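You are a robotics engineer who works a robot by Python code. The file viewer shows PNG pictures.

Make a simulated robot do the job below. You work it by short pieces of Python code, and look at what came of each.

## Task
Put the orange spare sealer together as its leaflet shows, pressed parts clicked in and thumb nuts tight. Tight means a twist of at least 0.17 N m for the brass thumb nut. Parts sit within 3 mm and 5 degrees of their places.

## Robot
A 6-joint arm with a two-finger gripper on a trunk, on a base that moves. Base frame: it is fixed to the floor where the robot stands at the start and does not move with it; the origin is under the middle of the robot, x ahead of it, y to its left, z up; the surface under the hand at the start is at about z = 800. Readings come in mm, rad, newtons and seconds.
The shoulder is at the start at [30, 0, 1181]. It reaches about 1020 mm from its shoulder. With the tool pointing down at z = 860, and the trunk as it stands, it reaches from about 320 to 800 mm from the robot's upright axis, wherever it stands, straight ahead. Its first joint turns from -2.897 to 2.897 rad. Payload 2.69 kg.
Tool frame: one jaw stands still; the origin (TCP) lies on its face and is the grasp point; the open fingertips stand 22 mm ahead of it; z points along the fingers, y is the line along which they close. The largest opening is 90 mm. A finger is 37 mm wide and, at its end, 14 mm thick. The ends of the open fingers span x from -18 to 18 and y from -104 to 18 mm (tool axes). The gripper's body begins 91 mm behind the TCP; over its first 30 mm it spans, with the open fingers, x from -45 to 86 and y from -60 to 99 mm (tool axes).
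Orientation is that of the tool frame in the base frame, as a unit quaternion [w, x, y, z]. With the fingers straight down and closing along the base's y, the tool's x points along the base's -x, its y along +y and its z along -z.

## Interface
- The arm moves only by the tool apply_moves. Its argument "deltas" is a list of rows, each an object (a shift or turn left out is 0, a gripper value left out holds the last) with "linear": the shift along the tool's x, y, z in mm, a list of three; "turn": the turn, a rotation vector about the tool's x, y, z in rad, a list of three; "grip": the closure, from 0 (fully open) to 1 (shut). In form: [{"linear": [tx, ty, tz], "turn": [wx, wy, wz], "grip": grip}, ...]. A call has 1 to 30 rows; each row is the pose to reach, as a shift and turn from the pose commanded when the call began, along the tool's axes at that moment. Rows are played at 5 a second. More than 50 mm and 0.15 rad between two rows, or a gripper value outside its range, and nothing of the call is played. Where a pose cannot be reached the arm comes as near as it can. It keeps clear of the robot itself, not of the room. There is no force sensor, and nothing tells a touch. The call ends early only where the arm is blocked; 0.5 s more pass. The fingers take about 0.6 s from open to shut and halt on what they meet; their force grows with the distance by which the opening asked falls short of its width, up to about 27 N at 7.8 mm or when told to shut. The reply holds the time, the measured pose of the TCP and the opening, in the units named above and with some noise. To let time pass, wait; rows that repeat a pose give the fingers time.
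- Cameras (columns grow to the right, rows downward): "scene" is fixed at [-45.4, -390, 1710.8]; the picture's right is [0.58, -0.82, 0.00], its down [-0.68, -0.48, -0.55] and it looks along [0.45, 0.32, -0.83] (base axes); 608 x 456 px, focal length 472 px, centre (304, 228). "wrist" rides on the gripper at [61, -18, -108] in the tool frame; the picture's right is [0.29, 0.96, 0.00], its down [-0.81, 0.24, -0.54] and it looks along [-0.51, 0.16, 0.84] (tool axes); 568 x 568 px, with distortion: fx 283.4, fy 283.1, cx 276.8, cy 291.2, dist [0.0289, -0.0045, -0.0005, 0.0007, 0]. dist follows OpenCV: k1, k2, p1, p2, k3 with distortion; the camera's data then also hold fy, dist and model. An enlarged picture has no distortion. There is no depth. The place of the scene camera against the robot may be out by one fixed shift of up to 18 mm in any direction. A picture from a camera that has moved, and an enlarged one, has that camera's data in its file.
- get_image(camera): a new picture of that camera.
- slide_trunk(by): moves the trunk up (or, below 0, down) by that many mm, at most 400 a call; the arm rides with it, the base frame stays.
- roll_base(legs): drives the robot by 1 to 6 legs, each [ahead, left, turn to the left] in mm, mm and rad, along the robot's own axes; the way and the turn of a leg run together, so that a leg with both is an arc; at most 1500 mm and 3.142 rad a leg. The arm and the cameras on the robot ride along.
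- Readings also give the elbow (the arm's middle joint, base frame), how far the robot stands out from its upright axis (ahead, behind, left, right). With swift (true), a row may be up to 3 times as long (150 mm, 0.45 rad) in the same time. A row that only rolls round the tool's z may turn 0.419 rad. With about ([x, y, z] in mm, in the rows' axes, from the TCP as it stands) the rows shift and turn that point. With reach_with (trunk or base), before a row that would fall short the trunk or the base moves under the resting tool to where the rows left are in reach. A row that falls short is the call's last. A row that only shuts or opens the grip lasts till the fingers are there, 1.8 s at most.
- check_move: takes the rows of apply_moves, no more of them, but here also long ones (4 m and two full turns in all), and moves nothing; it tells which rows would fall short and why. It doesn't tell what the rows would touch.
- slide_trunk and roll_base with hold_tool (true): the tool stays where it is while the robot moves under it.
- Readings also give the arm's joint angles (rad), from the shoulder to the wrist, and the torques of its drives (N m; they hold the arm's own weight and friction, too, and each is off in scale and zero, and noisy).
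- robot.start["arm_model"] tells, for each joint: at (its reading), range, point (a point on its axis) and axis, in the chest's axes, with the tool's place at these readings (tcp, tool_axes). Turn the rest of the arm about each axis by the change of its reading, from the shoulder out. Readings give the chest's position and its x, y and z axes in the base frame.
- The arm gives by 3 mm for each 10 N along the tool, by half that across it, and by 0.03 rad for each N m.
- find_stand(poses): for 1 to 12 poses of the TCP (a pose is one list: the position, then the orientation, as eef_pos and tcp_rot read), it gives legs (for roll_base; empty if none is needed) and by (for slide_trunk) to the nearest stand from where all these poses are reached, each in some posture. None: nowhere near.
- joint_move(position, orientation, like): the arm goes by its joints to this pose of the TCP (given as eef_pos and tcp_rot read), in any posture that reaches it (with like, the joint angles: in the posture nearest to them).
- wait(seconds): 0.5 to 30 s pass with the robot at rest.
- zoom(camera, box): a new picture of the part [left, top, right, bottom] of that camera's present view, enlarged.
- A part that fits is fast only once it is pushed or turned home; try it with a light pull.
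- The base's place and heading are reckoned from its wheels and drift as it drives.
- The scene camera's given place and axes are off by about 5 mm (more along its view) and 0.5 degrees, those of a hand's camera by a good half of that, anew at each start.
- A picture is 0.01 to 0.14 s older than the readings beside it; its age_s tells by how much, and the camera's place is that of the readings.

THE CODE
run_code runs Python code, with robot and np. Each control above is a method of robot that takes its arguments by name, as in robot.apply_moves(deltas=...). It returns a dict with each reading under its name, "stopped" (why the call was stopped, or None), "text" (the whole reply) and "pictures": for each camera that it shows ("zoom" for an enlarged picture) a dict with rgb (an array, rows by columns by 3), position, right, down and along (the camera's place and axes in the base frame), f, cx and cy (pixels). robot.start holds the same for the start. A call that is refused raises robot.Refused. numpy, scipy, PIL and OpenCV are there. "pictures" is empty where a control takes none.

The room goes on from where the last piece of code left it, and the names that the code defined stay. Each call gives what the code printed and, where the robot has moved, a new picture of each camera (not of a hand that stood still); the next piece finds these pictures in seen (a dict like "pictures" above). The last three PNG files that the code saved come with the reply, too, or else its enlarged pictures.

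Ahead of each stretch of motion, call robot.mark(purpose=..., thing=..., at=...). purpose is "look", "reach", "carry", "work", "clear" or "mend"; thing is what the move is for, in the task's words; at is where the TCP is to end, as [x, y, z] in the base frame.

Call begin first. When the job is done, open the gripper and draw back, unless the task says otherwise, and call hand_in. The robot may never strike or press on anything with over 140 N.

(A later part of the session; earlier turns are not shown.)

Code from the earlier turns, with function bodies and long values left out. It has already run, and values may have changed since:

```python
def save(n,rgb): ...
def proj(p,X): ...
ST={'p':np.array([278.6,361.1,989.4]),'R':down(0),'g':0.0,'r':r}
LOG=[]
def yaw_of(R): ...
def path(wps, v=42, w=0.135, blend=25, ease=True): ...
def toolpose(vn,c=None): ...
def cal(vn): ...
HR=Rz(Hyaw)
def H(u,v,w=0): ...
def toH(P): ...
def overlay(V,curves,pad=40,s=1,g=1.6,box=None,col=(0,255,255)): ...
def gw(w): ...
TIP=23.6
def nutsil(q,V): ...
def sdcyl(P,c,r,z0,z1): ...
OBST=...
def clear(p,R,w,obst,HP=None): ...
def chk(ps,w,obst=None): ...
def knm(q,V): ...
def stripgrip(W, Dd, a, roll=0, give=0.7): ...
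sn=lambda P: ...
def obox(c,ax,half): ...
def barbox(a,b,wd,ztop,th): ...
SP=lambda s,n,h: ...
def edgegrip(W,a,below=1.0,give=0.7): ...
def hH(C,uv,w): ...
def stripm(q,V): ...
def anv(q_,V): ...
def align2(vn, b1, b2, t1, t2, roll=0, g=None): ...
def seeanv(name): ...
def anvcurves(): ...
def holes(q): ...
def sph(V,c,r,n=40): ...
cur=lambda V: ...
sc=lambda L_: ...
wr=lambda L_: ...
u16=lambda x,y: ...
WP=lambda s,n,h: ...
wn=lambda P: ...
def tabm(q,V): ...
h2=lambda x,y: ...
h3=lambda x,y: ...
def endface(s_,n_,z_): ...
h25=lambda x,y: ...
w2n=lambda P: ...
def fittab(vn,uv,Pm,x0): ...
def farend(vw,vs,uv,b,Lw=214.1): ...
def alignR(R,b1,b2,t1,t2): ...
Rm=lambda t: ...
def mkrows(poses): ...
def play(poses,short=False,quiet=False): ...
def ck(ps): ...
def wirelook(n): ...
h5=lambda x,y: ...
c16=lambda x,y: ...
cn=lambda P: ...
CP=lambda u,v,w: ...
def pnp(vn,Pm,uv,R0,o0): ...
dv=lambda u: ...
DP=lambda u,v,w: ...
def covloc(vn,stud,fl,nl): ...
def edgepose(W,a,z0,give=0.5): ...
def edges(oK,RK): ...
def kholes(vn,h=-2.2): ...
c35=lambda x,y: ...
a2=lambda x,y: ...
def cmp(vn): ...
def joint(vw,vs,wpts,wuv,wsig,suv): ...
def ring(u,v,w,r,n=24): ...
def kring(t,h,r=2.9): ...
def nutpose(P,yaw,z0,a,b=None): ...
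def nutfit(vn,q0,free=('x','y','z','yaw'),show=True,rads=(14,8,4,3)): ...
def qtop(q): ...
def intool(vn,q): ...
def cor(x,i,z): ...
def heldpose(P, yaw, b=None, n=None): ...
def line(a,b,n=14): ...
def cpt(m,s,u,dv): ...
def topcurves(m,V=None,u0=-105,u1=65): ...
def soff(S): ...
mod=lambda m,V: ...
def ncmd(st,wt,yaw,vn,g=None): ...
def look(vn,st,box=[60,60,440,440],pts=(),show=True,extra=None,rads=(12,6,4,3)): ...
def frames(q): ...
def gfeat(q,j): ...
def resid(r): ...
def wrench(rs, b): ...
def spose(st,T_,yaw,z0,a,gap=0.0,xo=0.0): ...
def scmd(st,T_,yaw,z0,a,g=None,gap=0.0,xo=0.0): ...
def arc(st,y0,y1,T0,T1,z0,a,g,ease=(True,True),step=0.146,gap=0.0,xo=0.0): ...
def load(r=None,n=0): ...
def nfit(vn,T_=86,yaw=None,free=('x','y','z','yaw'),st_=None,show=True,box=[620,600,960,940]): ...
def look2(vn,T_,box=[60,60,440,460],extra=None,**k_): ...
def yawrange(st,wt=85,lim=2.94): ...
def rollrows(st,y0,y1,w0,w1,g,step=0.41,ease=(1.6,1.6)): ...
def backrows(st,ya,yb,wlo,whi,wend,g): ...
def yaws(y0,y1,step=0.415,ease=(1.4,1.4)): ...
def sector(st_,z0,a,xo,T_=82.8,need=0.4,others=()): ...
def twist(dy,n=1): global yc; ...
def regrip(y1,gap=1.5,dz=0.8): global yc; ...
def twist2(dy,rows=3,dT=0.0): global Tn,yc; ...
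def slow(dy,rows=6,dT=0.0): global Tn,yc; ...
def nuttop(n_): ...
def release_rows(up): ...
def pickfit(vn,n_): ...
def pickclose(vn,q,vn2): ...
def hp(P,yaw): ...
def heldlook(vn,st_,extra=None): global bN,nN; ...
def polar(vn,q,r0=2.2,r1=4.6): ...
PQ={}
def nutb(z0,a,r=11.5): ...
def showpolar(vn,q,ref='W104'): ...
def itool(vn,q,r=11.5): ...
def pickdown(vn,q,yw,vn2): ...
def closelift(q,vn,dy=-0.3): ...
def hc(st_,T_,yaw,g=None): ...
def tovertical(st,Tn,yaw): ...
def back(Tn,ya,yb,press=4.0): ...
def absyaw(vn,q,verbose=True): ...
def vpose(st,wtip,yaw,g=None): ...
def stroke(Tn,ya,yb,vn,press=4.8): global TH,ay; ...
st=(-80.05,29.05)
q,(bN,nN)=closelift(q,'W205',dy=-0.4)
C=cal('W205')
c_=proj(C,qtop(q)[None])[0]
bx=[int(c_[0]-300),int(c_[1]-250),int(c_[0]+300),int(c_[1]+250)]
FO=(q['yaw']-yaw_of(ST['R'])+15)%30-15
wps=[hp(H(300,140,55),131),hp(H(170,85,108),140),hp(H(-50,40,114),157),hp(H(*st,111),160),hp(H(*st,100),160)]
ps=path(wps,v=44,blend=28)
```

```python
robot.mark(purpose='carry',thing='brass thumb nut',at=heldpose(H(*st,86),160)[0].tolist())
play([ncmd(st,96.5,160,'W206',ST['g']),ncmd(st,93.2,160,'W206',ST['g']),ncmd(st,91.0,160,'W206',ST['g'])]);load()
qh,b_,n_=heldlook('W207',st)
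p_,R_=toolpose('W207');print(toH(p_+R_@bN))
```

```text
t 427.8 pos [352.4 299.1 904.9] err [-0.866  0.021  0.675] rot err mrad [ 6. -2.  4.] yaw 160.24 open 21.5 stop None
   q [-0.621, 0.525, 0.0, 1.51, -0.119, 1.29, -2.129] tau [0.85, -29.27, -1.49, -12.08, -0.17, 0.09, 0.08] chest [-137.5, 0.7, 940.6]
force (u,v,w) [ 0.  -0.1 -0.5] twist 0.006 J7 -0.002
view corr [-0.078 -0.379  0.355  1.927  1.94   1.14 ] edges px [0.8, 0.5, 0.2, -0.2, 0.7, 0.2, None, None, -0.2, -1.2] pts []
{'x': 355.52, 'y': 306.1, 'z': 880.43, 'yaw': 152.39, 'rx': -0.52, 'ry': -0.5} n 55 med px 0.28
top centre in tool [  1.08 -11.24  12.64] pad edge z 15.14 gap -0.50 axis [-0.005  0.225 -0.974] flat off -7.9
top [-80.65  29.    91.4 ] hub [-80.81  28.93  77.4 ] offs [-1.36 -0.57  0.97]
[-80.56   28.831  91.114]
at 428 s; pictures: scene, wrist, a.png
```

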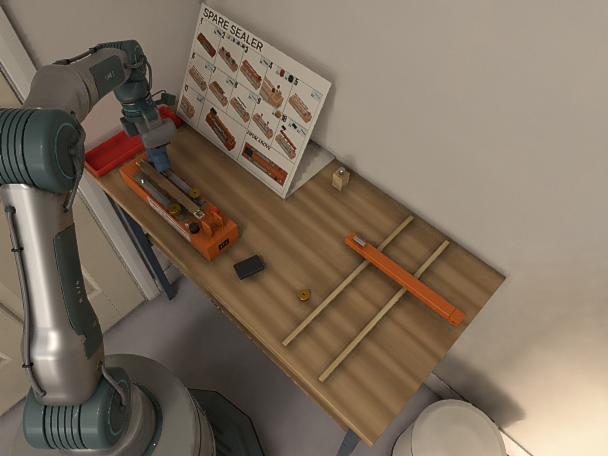

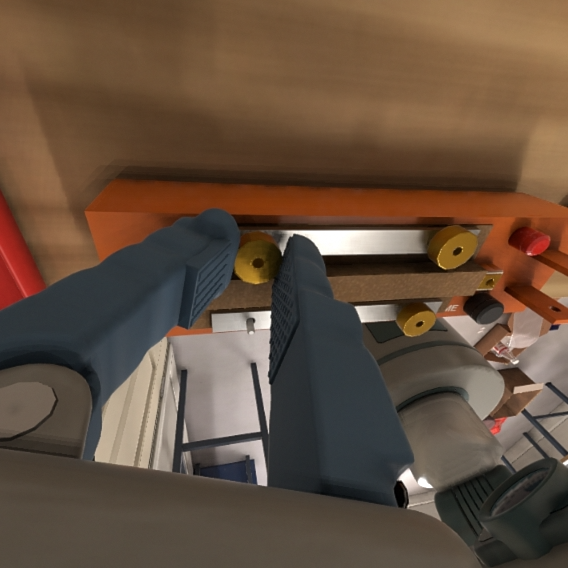

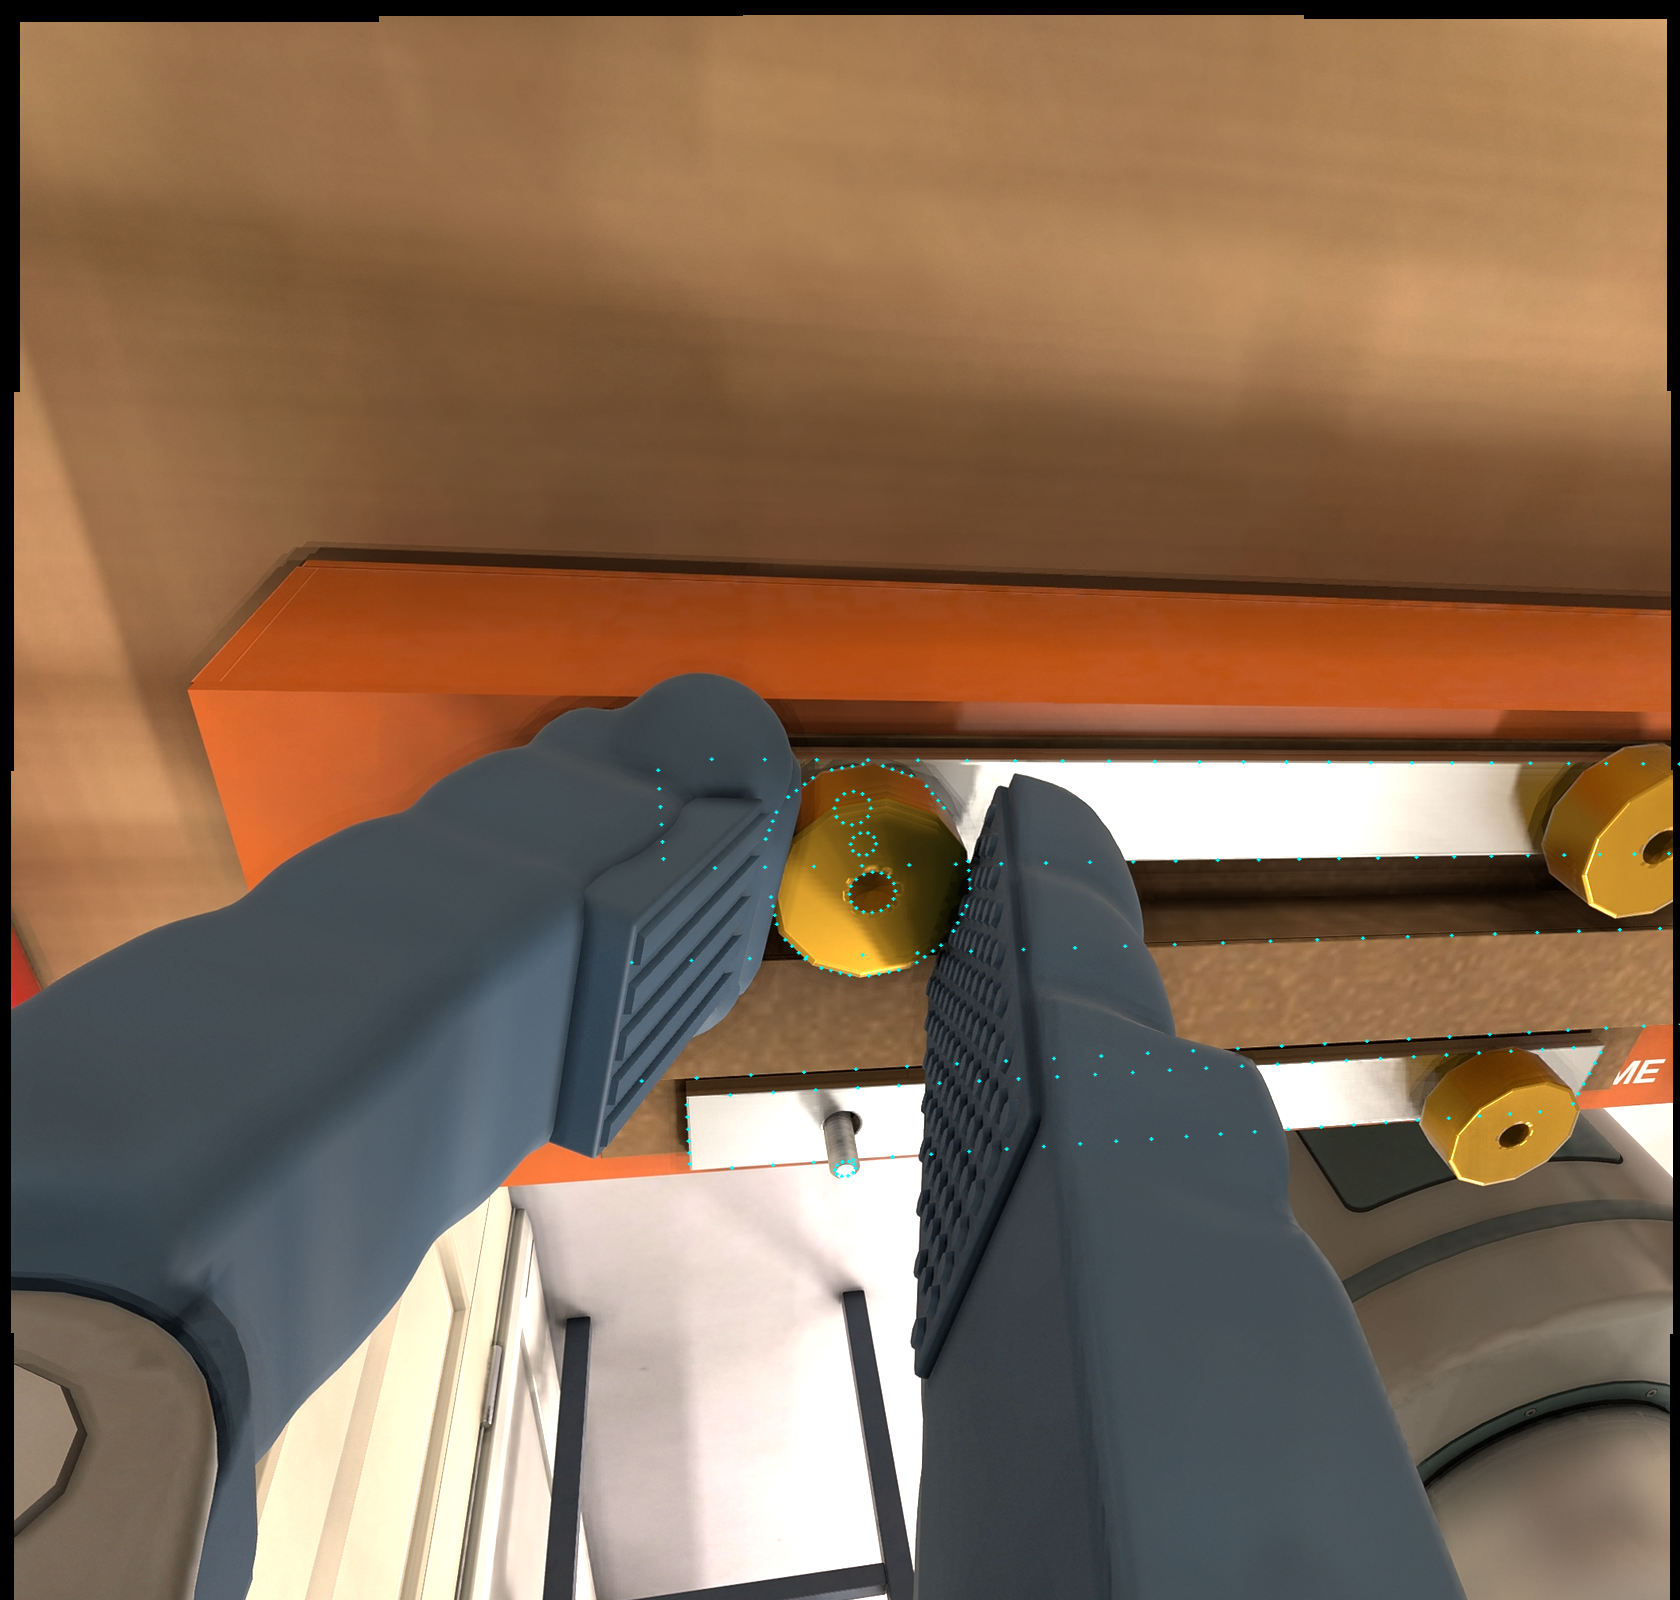

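```python
OC=np.array([-1.3,-0.75,0.95])
robot.mark(purpose='work',thing='brass thumb nut',at=heldpose(H(*st,85.8),0)[0].tolist())
play([hc(st,88.0,160,ST['g']),hc(st,85.9,160,ST['g'])],short=True);load()
q_=look2('W208',86.3,st_=st,yaw=yaw_of(ST['R'])+FO);PQ['W208']=q_;absyaw('W208',q_)
```

```text
t 428.4 pos [351.4 298.7 900.1] err [-1.92  -0.087  1.046] rot err mrad [ 5. -3.  5.] yaw 160.24 open 21.5 stop None
force (u,v,w) [-0.4 -0.8  0.6] twist -0.030 J7 -0.022
view corr [-0.072 -0.888 -0.344  3.488  1.853  0.611] edges px [0.2, 0.3, 0.3, -1.3, 0.6, -0.2, 0.1, None, 0.1, -1.5] pts []
offs [-1.64 -0.72  1.65]
nut top [-80.23  29.2   86.72] in tool [  1.39 -11.37  12.81] pad edge z 15.37 gap -0.35 yaw mod 30 2.6 flat off -7.6 err 0.48 n 55
W208 abs yaw 182.6 scores [(0.2, 183), (0.15, 93), (0.13, 3)]
at 428 s; pictures: scene, wrist, a.png
```

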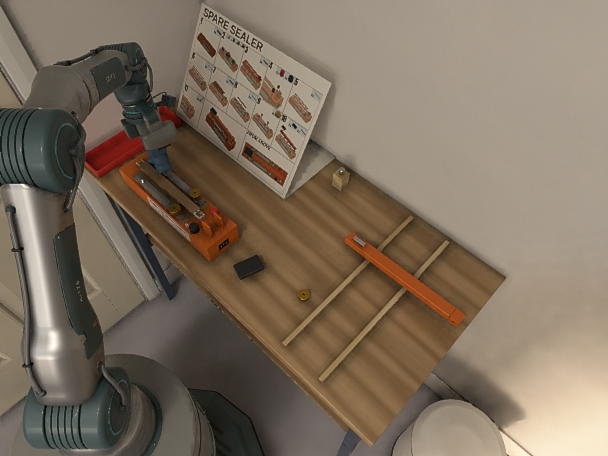

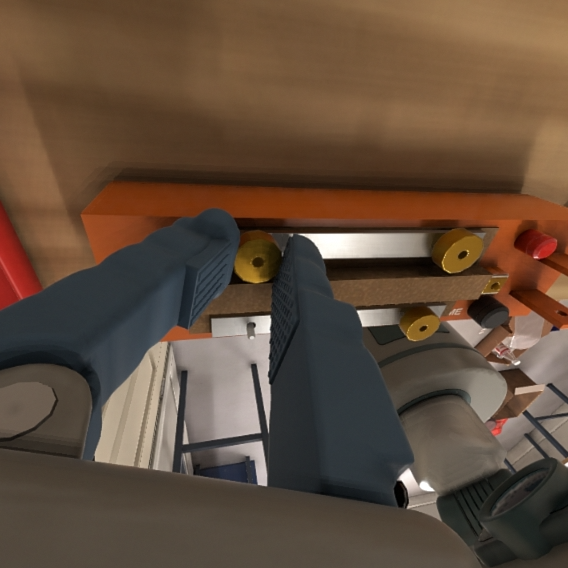

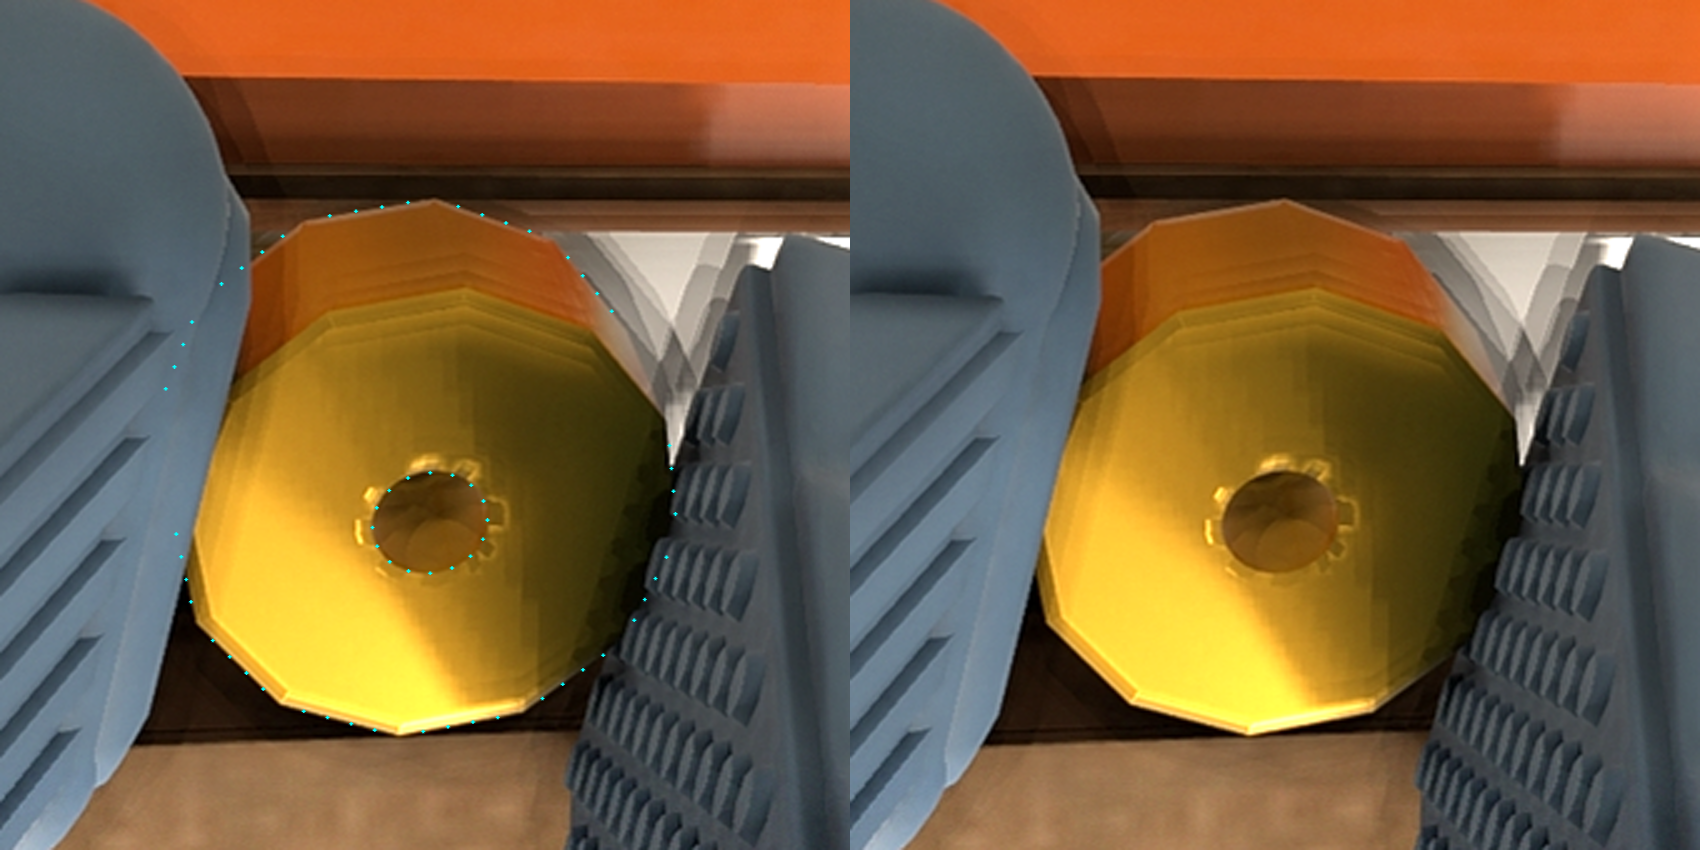

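```python
OC=np.array([-1.45,-0.85,0.95])
ys=yaws(160,0,step=0.146,ease=(1.5,1.5))
ps=[hc(st,85.9-0.35*(160-y_)/160,y_,ST['g']) for y_ in ys];print(len(ps))
play(ps);load()
q_=look2('W209',86.1,st_=st,yaw=yaw_of(ST['R'])+FO);PQ['W209']=q_;absyaw('W209',q_);showpolar('W209',q_)
```

```text
21
t 433.0 pos [355.7 313.1 899.7] err [-2.05  -1.229  0.996] rot err mrad [-1.  3.  4.] yaw 0.15 open 21.5 stop None
   q [-0.513, 0.396, 0.0, 1.733, 0.232, 0.909, 0.377] tau [-0.44, -25.66, -1.3, -11.35, 0.71, -0.28, 0.01] chest [-137.7, 0.1, 940.7]
force (u,v,w) [2.  0.9 1.6] twist -0.069 J7 -0.071
view corr [-0.479 -0.132  0.924 -0.54  -0.734  0.208] edges px [-0.9, 0.5, 0.0, None, -0.5, 0.5, None, None, 0.9, -0.6] pts []
offs [-2.03 -1.26  2.31]
nut top [-79.45  28.2   86.56] in tool [  1.24 -11.27  13.32] pad edge z 15.88 gap -0.46 yaw mod 30 22.5 flat off -7.7 err 0.56 n 50
W209 abs yaw 292.5 scores [(0.31, 292), (0.13, 22), (0.09, 202)]
at 433 s; pictures: scene, wrist, a.png, b.png
```

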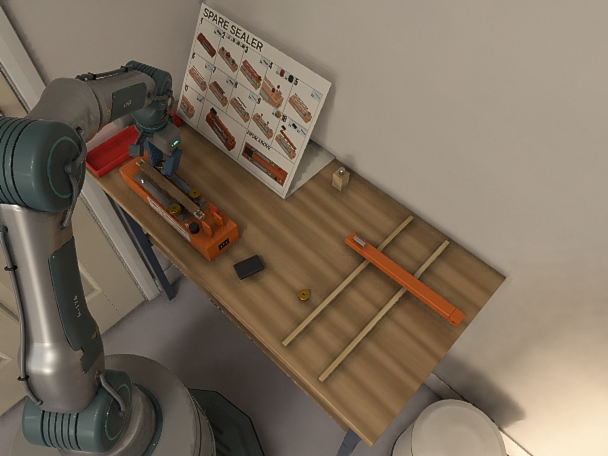

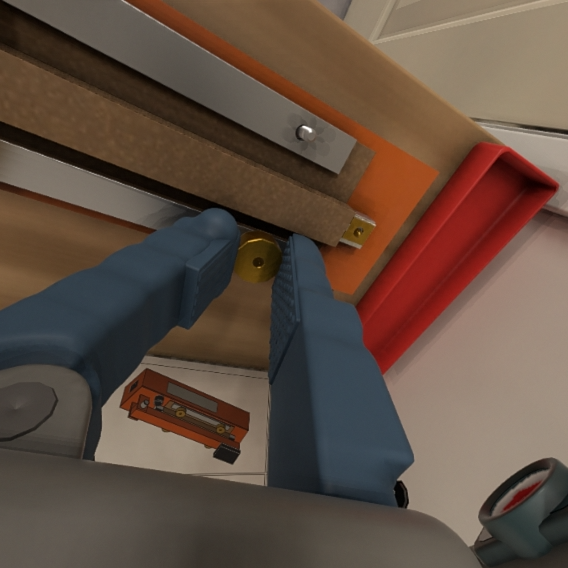

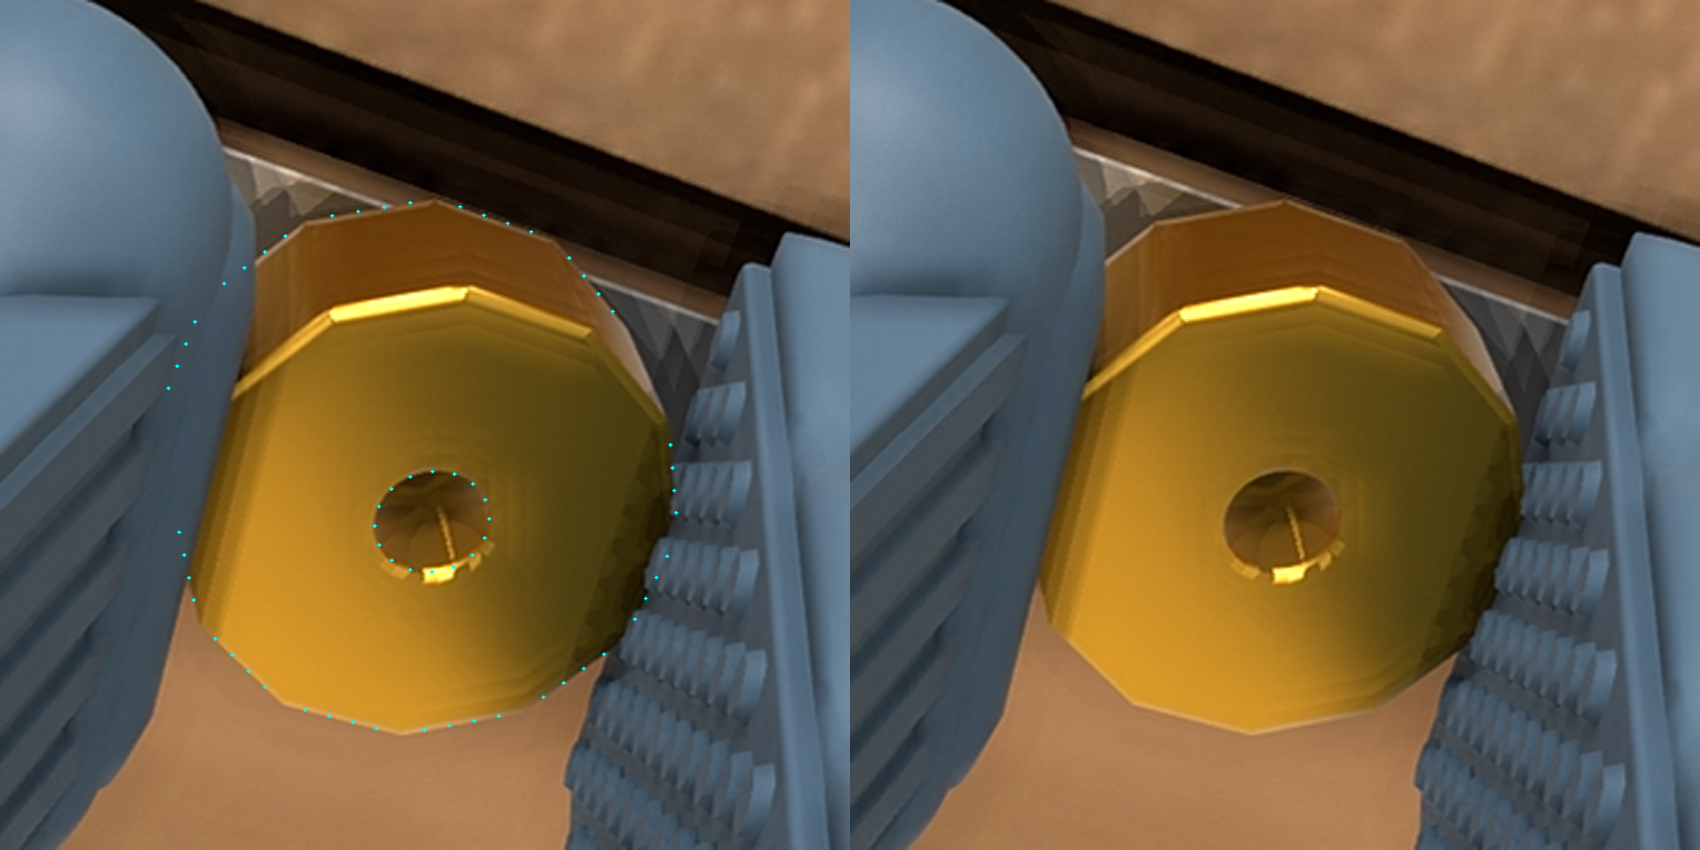

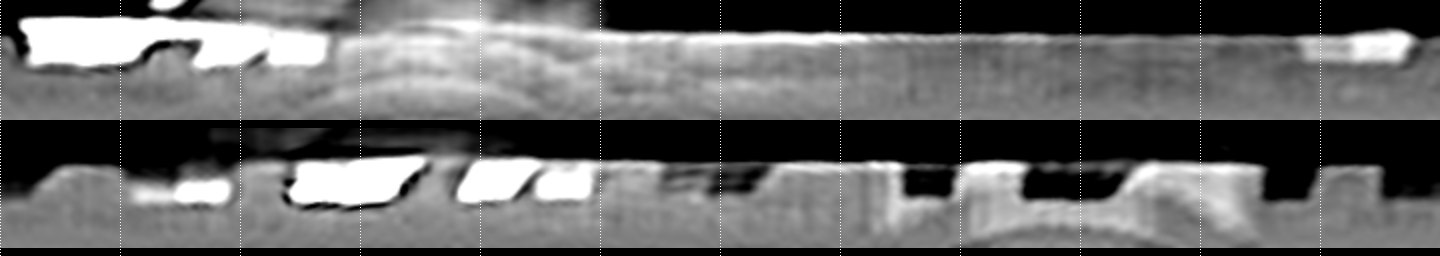

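```python
Y0,Y1=yawrange(st);Tn=86.2;TH=160;ay=292.5;OC=np.array([-1.5,-1.2,1.0]);g_=gw(26.5)
ps=tovertical(st,Tn,0)
ob=dict(OBST);ob['nut']=lambda P:sdcyl(P,st,11.8,76,86.3)
for p_,R_,_ in ps[:7]: print(toH(p_).round(1),'%.0f'%yaw_of(R_),clear(toH(p_+OC),HR.T@R_,26.5,ob))
ck(ps)
robot.mark(purpose='work',thing='brass thumb nut',at=(ps[-1][0]+OC).tolist())
play(ps)
q_=look2('W210',Tn,st_=st);PQ['W210']=q_;absyaw('W210',q_)
```

```text
[-89.2  30.   99.7] -0 (-0.30643239420705726, 'nut')
[-89.1  30.  105.3] -0 (0.3732412513761201, 'nut')
[-90.2  29.9 113.4] 2 (4.8206306699786134, 'nut')
[-84.3  30.3 113.3] 6 (4.394139462506992, 'nut')
[-81.1  30.5 113.3] 12 (4.40000000000007, 'nut')
[-81.1  30.6 113.2] 25 (4.26363636363633, 'nut')
[-81.2  30.7 112.9] 47 (4.036363636363582, 'nut')
15 every row is in reach
t 436.8 pos [356.6 305.  910. ] err [-0.273 -1.952 -0.329] rot err mrad [3. 7. 8.] yaw -157.74 open 26.4 stop None
   q [-0.578, 0.435, 0.0, 1.627, 0.005, 1.082, -2.953] tau [0.9, -26.63, -1.15, -12.42, 0.11, -0.07, 0.12] chest [-137.7, 0.5, 940.7]
view corr [-0.265  0.048 -0.284  0.85   1.335 -4.105] edges px [1.2, 0.1, -2.6, None, 0.7, -0.4, 1.0, -1.3, 0.2, -1.9] pts []
offs [-1.37 -1.34  0.51]
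nut top [-80.39  28.73  85.89] in tool [-0.02 -0.07 25.92] pad edge z 26.03 gap -11.93 yaw mod 30 22.6 flat off 0.6 err 0.64 n 52
W210 abs yaw 292.6 scores [(0.07, 293), (0.03, 263), (0.01, 83)]
at 437 s; pictures: scene, wrist, a.png
```

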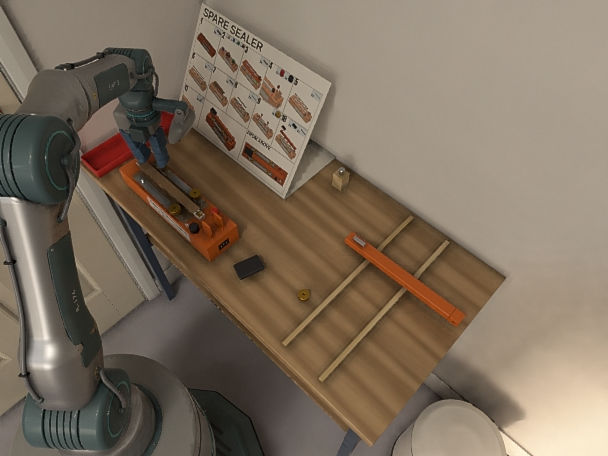

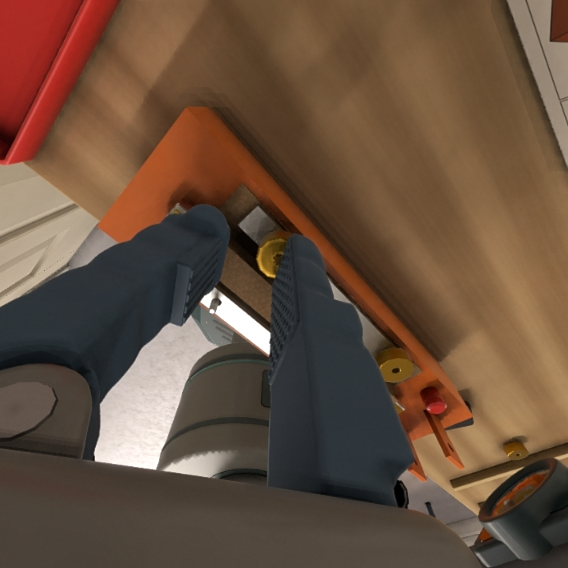

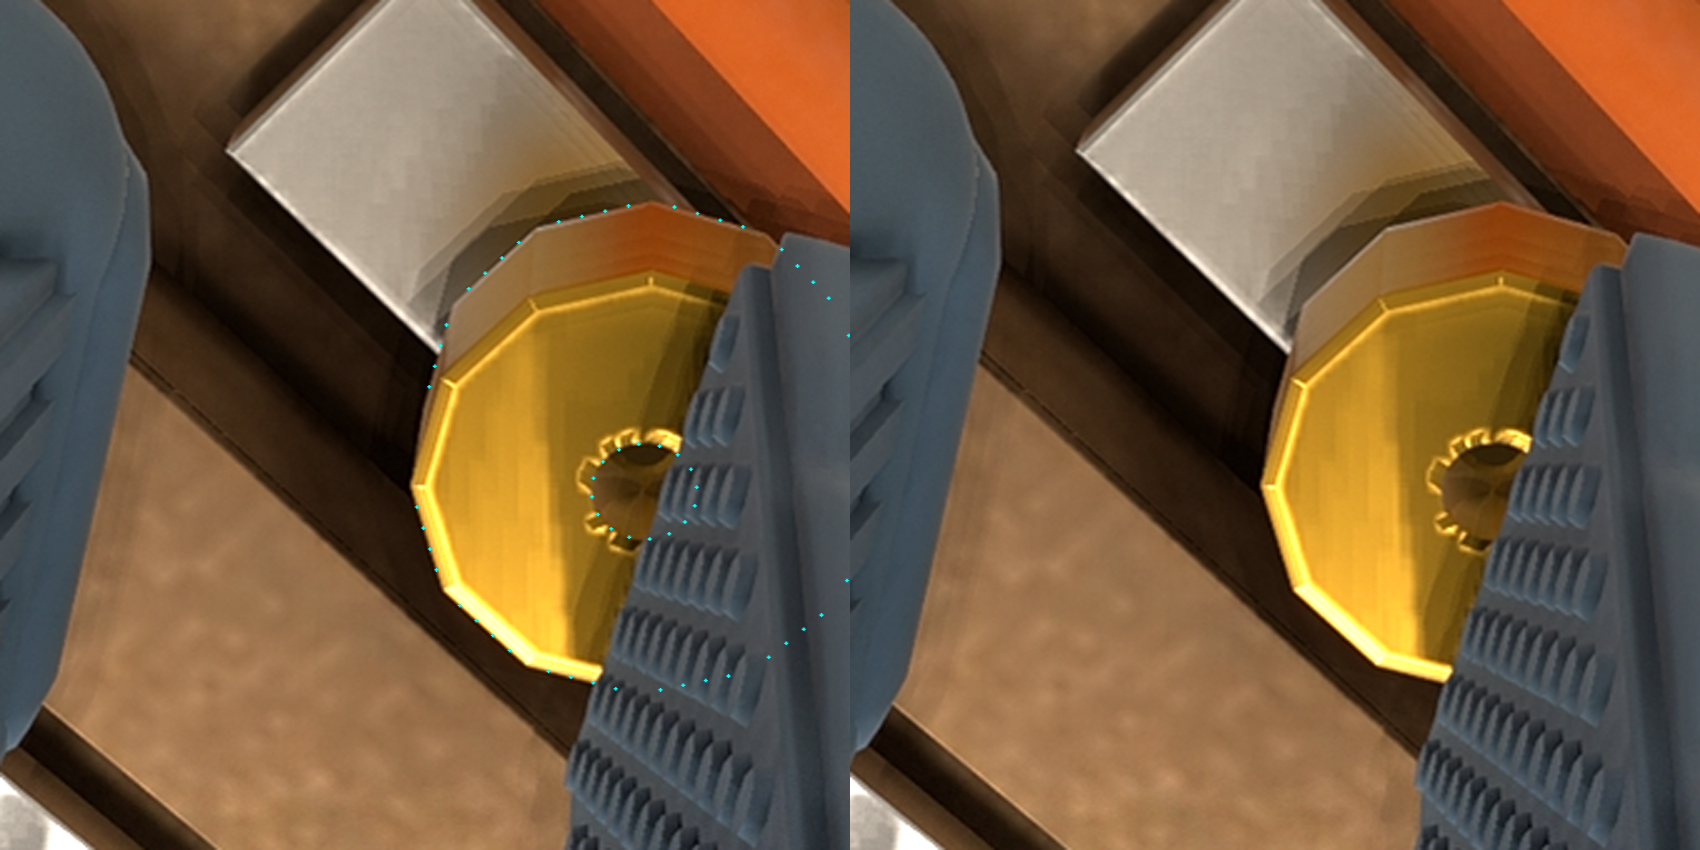

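```python
OC=np.array([-0.1,-1.7,0.65]);Tn=86.15
Tn,q_=stroke(Tn,Y0,Y1,'W211');showpolar('W211',q_)
```

```text
force (u,v,w) [0.1 1.2 7.5] twist -0.058 J7 -0.094
view corr [-0.156  0.579  1.646 -0.864  0.818  0.401] edges px [-0.3, 0.4, None, 2.9, -0.1, 1.1, -0.2, None, 0.4, -0.6] pts []
offs [-0.06 -0.66  5.66]
nut top [-80.62  29.17  86.66] in tool [-0.31  0.82 22.51] pad edge z 22.55 gap -12.82 yaw mod 30 28.9 flat off 13.5 err 1.01 n 49
W211 abs yaw 88.9 scores [(0.42, 89), (0.39, 179), (0.34, 269)]
slip 133.3 total 364
at 441 s; pictures: scene, wrist, a.png, b.png
```

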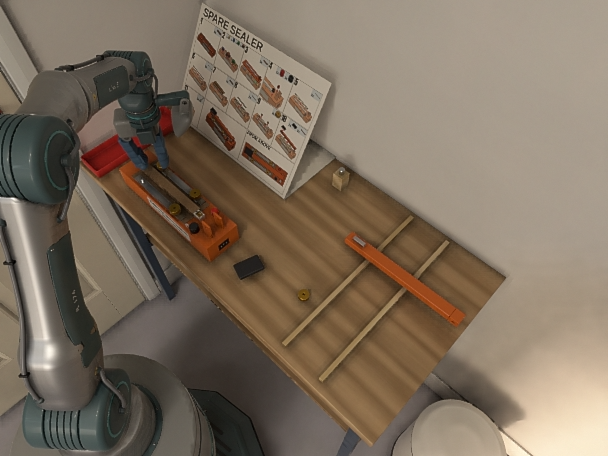

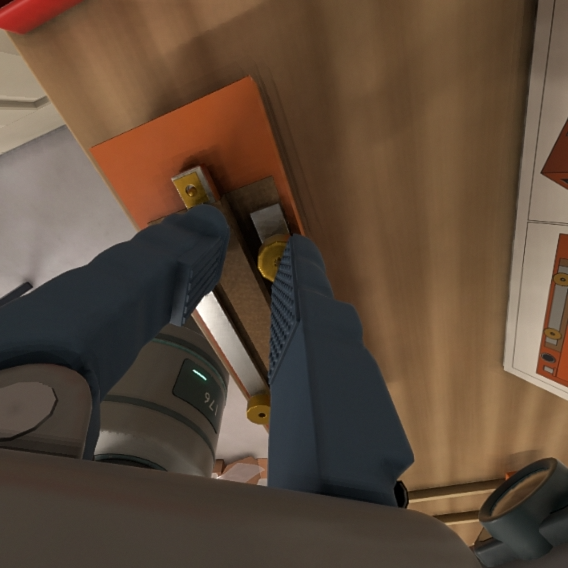

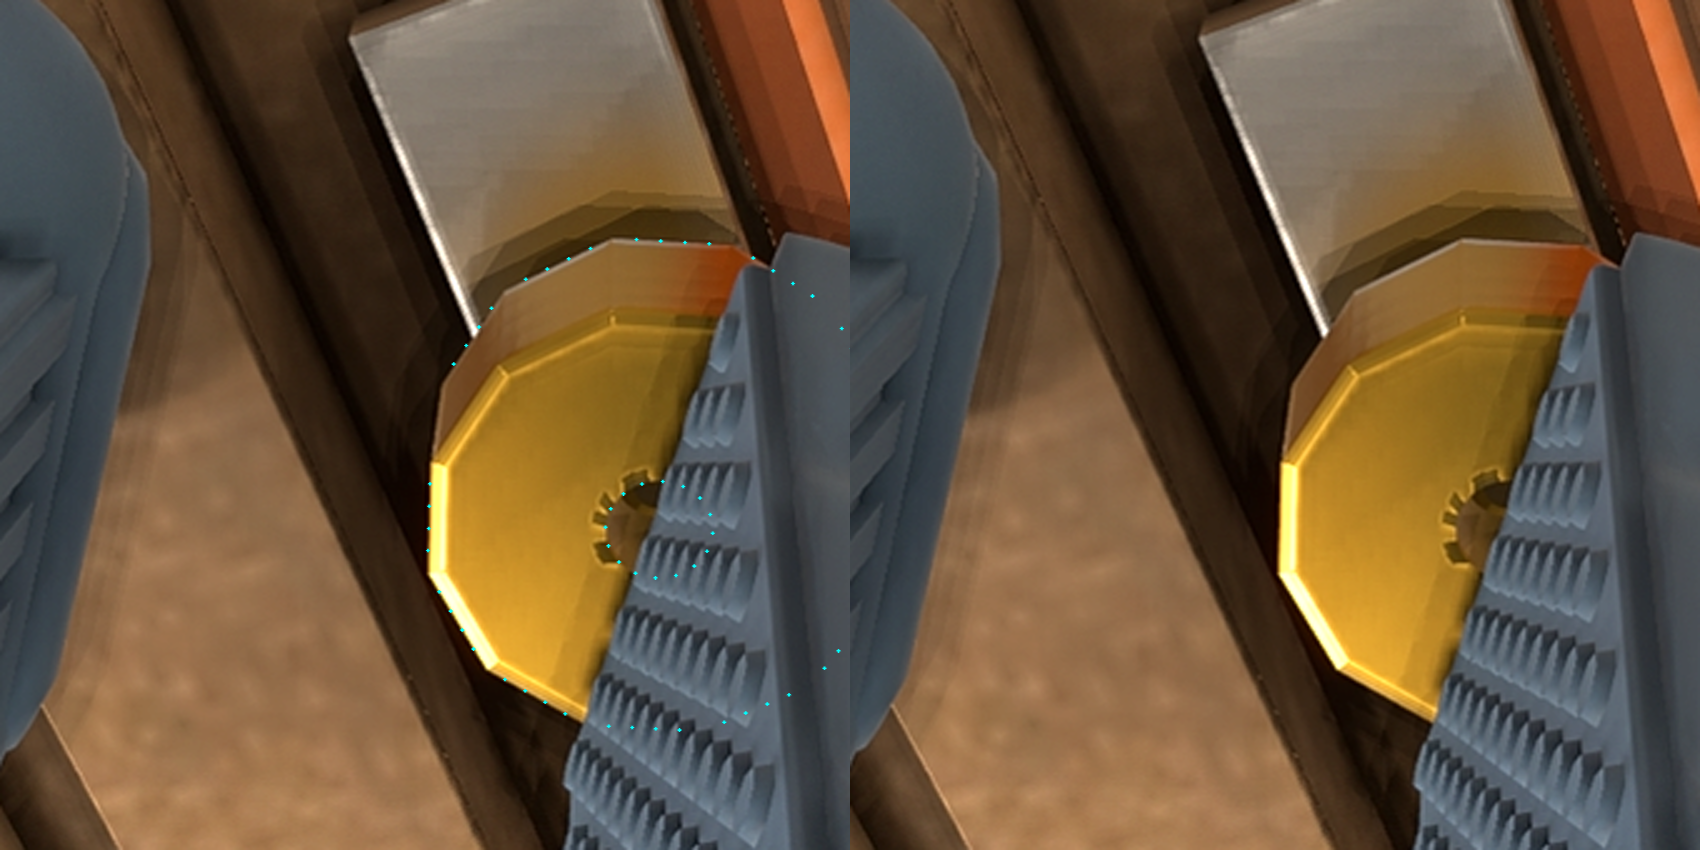

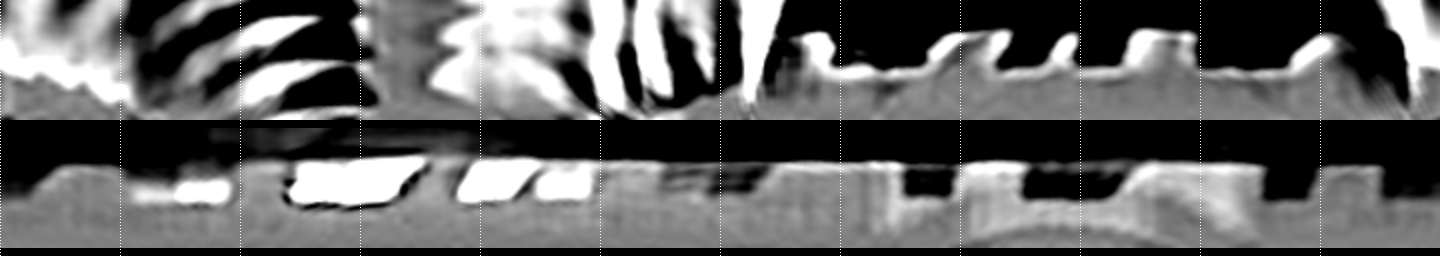

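```python
for i in list(range(185,195))+list(range(len(LOG)-3,len(LOG))):
    p_,R_,g__,r_=LOG[i];m=np.array(r_['eef_pos']);print(i,'cmd tip %.1f'%(toH(p_)[2]-TIP),'meas',(toH(m)-[0,0,TIP]).round(2),'err',(m-p_).round(2),end=' ');load(r_)
TH=453.5;ay=358.9
```

```text
185 cmd tip 87.6 meas [39.15 28.27 87.87] err [-1.47 -0.6   0.27] force (u,v,w) [0.9 0.4 0.8] twist -0.008 J7 -0.004
186 cmd tip 80.8 meas [41.1  30.96 84.27] err [ 0.43 -3.6   3.47] force (u,v,w) [2.6 1.5 8.9] twist 0.001 J7 -0.004
187 cmd tip 87.2 meas [39.66 28.94 86.57] err [-1.37 -1.9  -0.63] force (u,v,w) [ 0.5  0.1 -0.9] twist -0.010 J7 -0.004
188 cmd tip 80.0 meas [41.18 29.66 83.27] err [-0.87 -3.5   3.26] force (u,v,w) [1.3 2.4 8.8] twist 0.078 J7 0.056
189 cmd tip 86.4 meas [39.08 29.47 87.37] err [-0.77 -1.4   0.96] force (u,v,w) [ 0.2  0.6 -0.6] twist 0.022 J7 0.026
190 cmd tip 79.2 meas [40.02 30.   82.37] err [-0.37 -2.4   3.16] force (u,v,w) [2.1 0.6 9. ] twist 0.004 J7 -0.004
191 cmd tip 85.9 meas [39.24 29.79 86.17] err [-0.39 -1.99  0.27] force (u,v,w) [-0.1  0.4  0.3] twist 0.018 J7 0.016
192 cmd tip 77.9 meas [39.11 28.57 81.17] err [-0.24 -2.03  3.27] force (u,v,w) [ 1.8  2.7 12.2] twist 0.011 J7 -0.004
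193 cmd tip 85.2 meas [37.76 27.37 85.27] err [-1.39 -0.59  0.07] force (u,v,w) [-0.   0.4 -1.4] twist 0.003 J7 -0.004
194 cmd tip 77.7 meas [41.73 29.33 82.07] err [-0.37 -4.14  4.4 ] force (u,v,w) [ 2.8  1.6 11.1] twist -0.000 J7 -0.023
207 cmd tip 76.1 meas [-87.72  28.17  77.07] err [-2.05 -1.23  1.  ] force (u,v,w) [2.  0.9 1.6] twist -0.069 J7 -0.071
208 cmd tip 87.7 meas [-79.82  30.17  87.37] err [-0.27 -1.95 -0.33] force (u,v,w) [-0.1  0.2 -0.7] twist 0.047 J7 0.036
209 cmd tip 79.9 meas [-79.93  28.74  84.77] err [-0.14 -2.06  4.87] force (u,v,w) [0.1 1.2 7.5] twist -0.058 J7 -0.094
at 441 s; pictures: none, as the robot has not moved
```

```python
OC=np.array([-0.2,-1.5,0.9]);Tn=85.5
back(Tn,Y1,Y0,4.5)
Tn,q_=stroke(Tn,Y0,Y1,'W212',press=6.4);showpolar('W212',q_);print((toH(np.array(ST['r']['eef_pos']))-[0,0,TIP]).round(2))
```

```text
force (u,v,w) [ 2.4  2.4 14. ] twist 0.014 J7 0.016
view corr [-0.226  0.53   0.856  0.212  0.971 -0.091] edges px [0.0, 0.1, None, -0.2, 1.4, 0.2, -0.1, None, 0.3, -1.1] pts []
offs [ 0.18 -1.38  6.79]
nut top [-80.73  29.13  86.08] in tool [ 0.09 -0.12 21.72] pad edge z 21.80 gap -11.88 yaw mod 30 8.4 flat off -6.8 err 0.71 n 50
W212 abs yaw 308.4 scores [(0.38, 308), (0.37, 38), (0.34, 128)]
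slip 286.4 total 504
[-79.72  30.18  83.67]
at 449 s; pictures: scene, wrist, a.png, b.png
```

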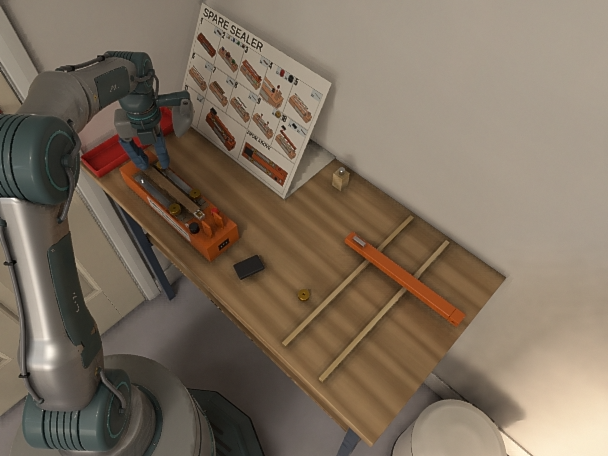

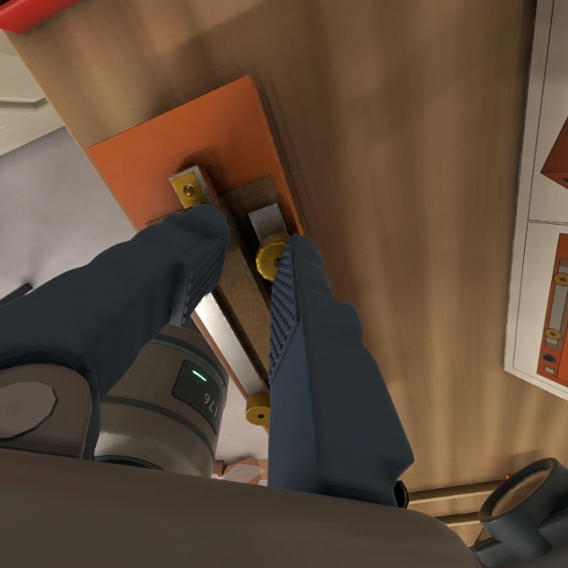

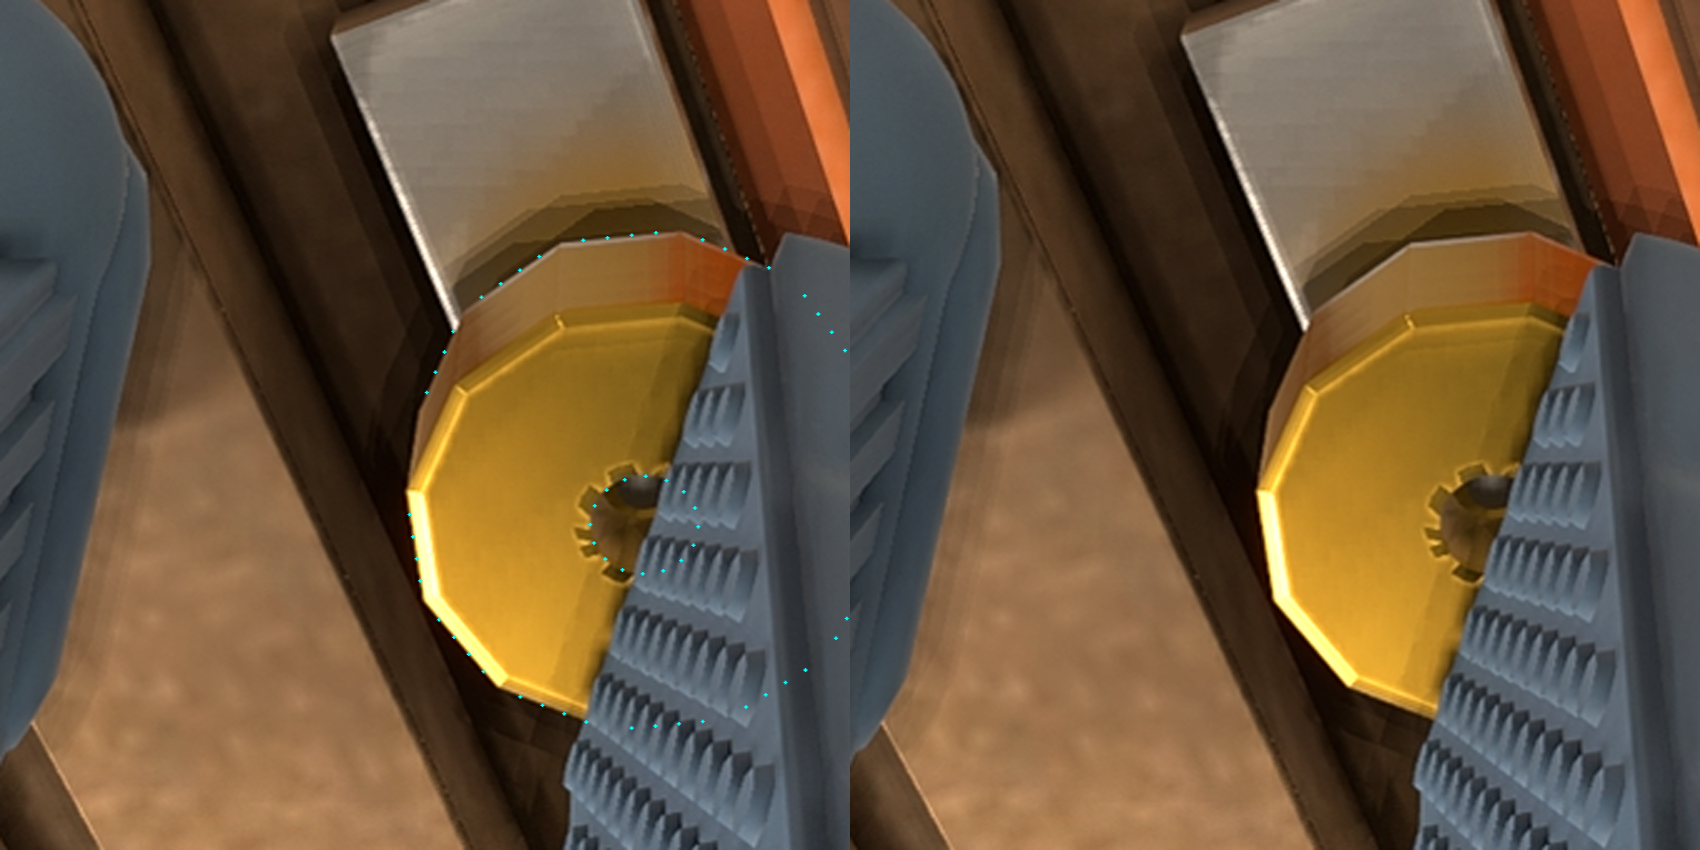

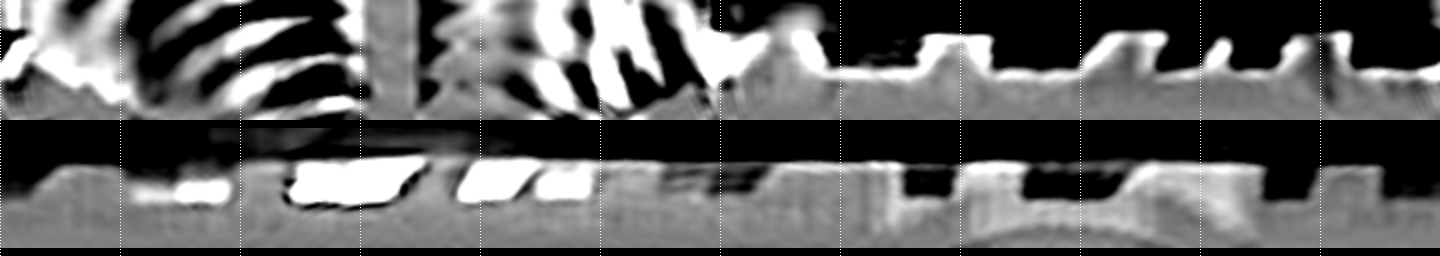

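```python
TH=774;ay=38.4
def stroke(Tn,ya,yb,vn,press=6.0):
    global TH,ay
    drop=0.82*(ya-yb)/360
    play([vpose(st,Tn-press*0.8,ya,g_)]+rollrows(st,ya,yb,Tn-press,Tn-press-drop,g_,ease=(2,1.6)),quiet=True);load()
    q_=look2(vn,Tn-drop,st_=st);PQ[vn]=q_;a_=absyaw(vn,q_)
    slip=((a_-(ay-(ya-yb)))+10)%90-10;TH+=ya-yb-slip;ay=(ay-(ya-yb)+slip)%360;print('slip %.1f total %.0f abs %.1f'%(slip,TH,ay));showpolar(vn,q_)
    print('tip',(toH(np.array(ST['r']['eef_pos']))-[0,0,TIP]).round(2),'split tab expected at px %.0f'%(4*((ay-yb+132)%360)));return Tn-drop,q_
OC=np.array([0.0,-1.45,0.9]);print(Tn)
back(Tn,Y1,Y0,5.5)
Tn,q_=stroke(Tn,Y0,Y1,'W213',press=6.2)
```

```text
84.70454359442671
force (u,v,w) [-0.1  4.2 14.9] twist 0.087 J7 0.035
view corr [ 0.004  0.565  1.127 -0.281  0.599  0.596] edges px [-0.2, 0.5, None, 1.1, -1.2, -0.1, -0.1, None, 0.3, -0.5] pts []
offs [ 0.8  -0.52  7.58]
nut top [-80.97  29.45  86.32] in tool [-0.44  0.19 21.7 ] pad edge z 21.81 gap -12.19 yaw mod 30 17.7 flat off 2.5 err 0.72 n 53
W213 abs yaw 77.7 scores [(0.52, 78), (0.47, 348), (0.42, 168)]
slip 16.2 total 1095 abs 77.7
tip [-80.63  29.45  83.07] split tab expected at px 1379
at 457 s; pictures: scene, wrist, a.png, b.png
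```

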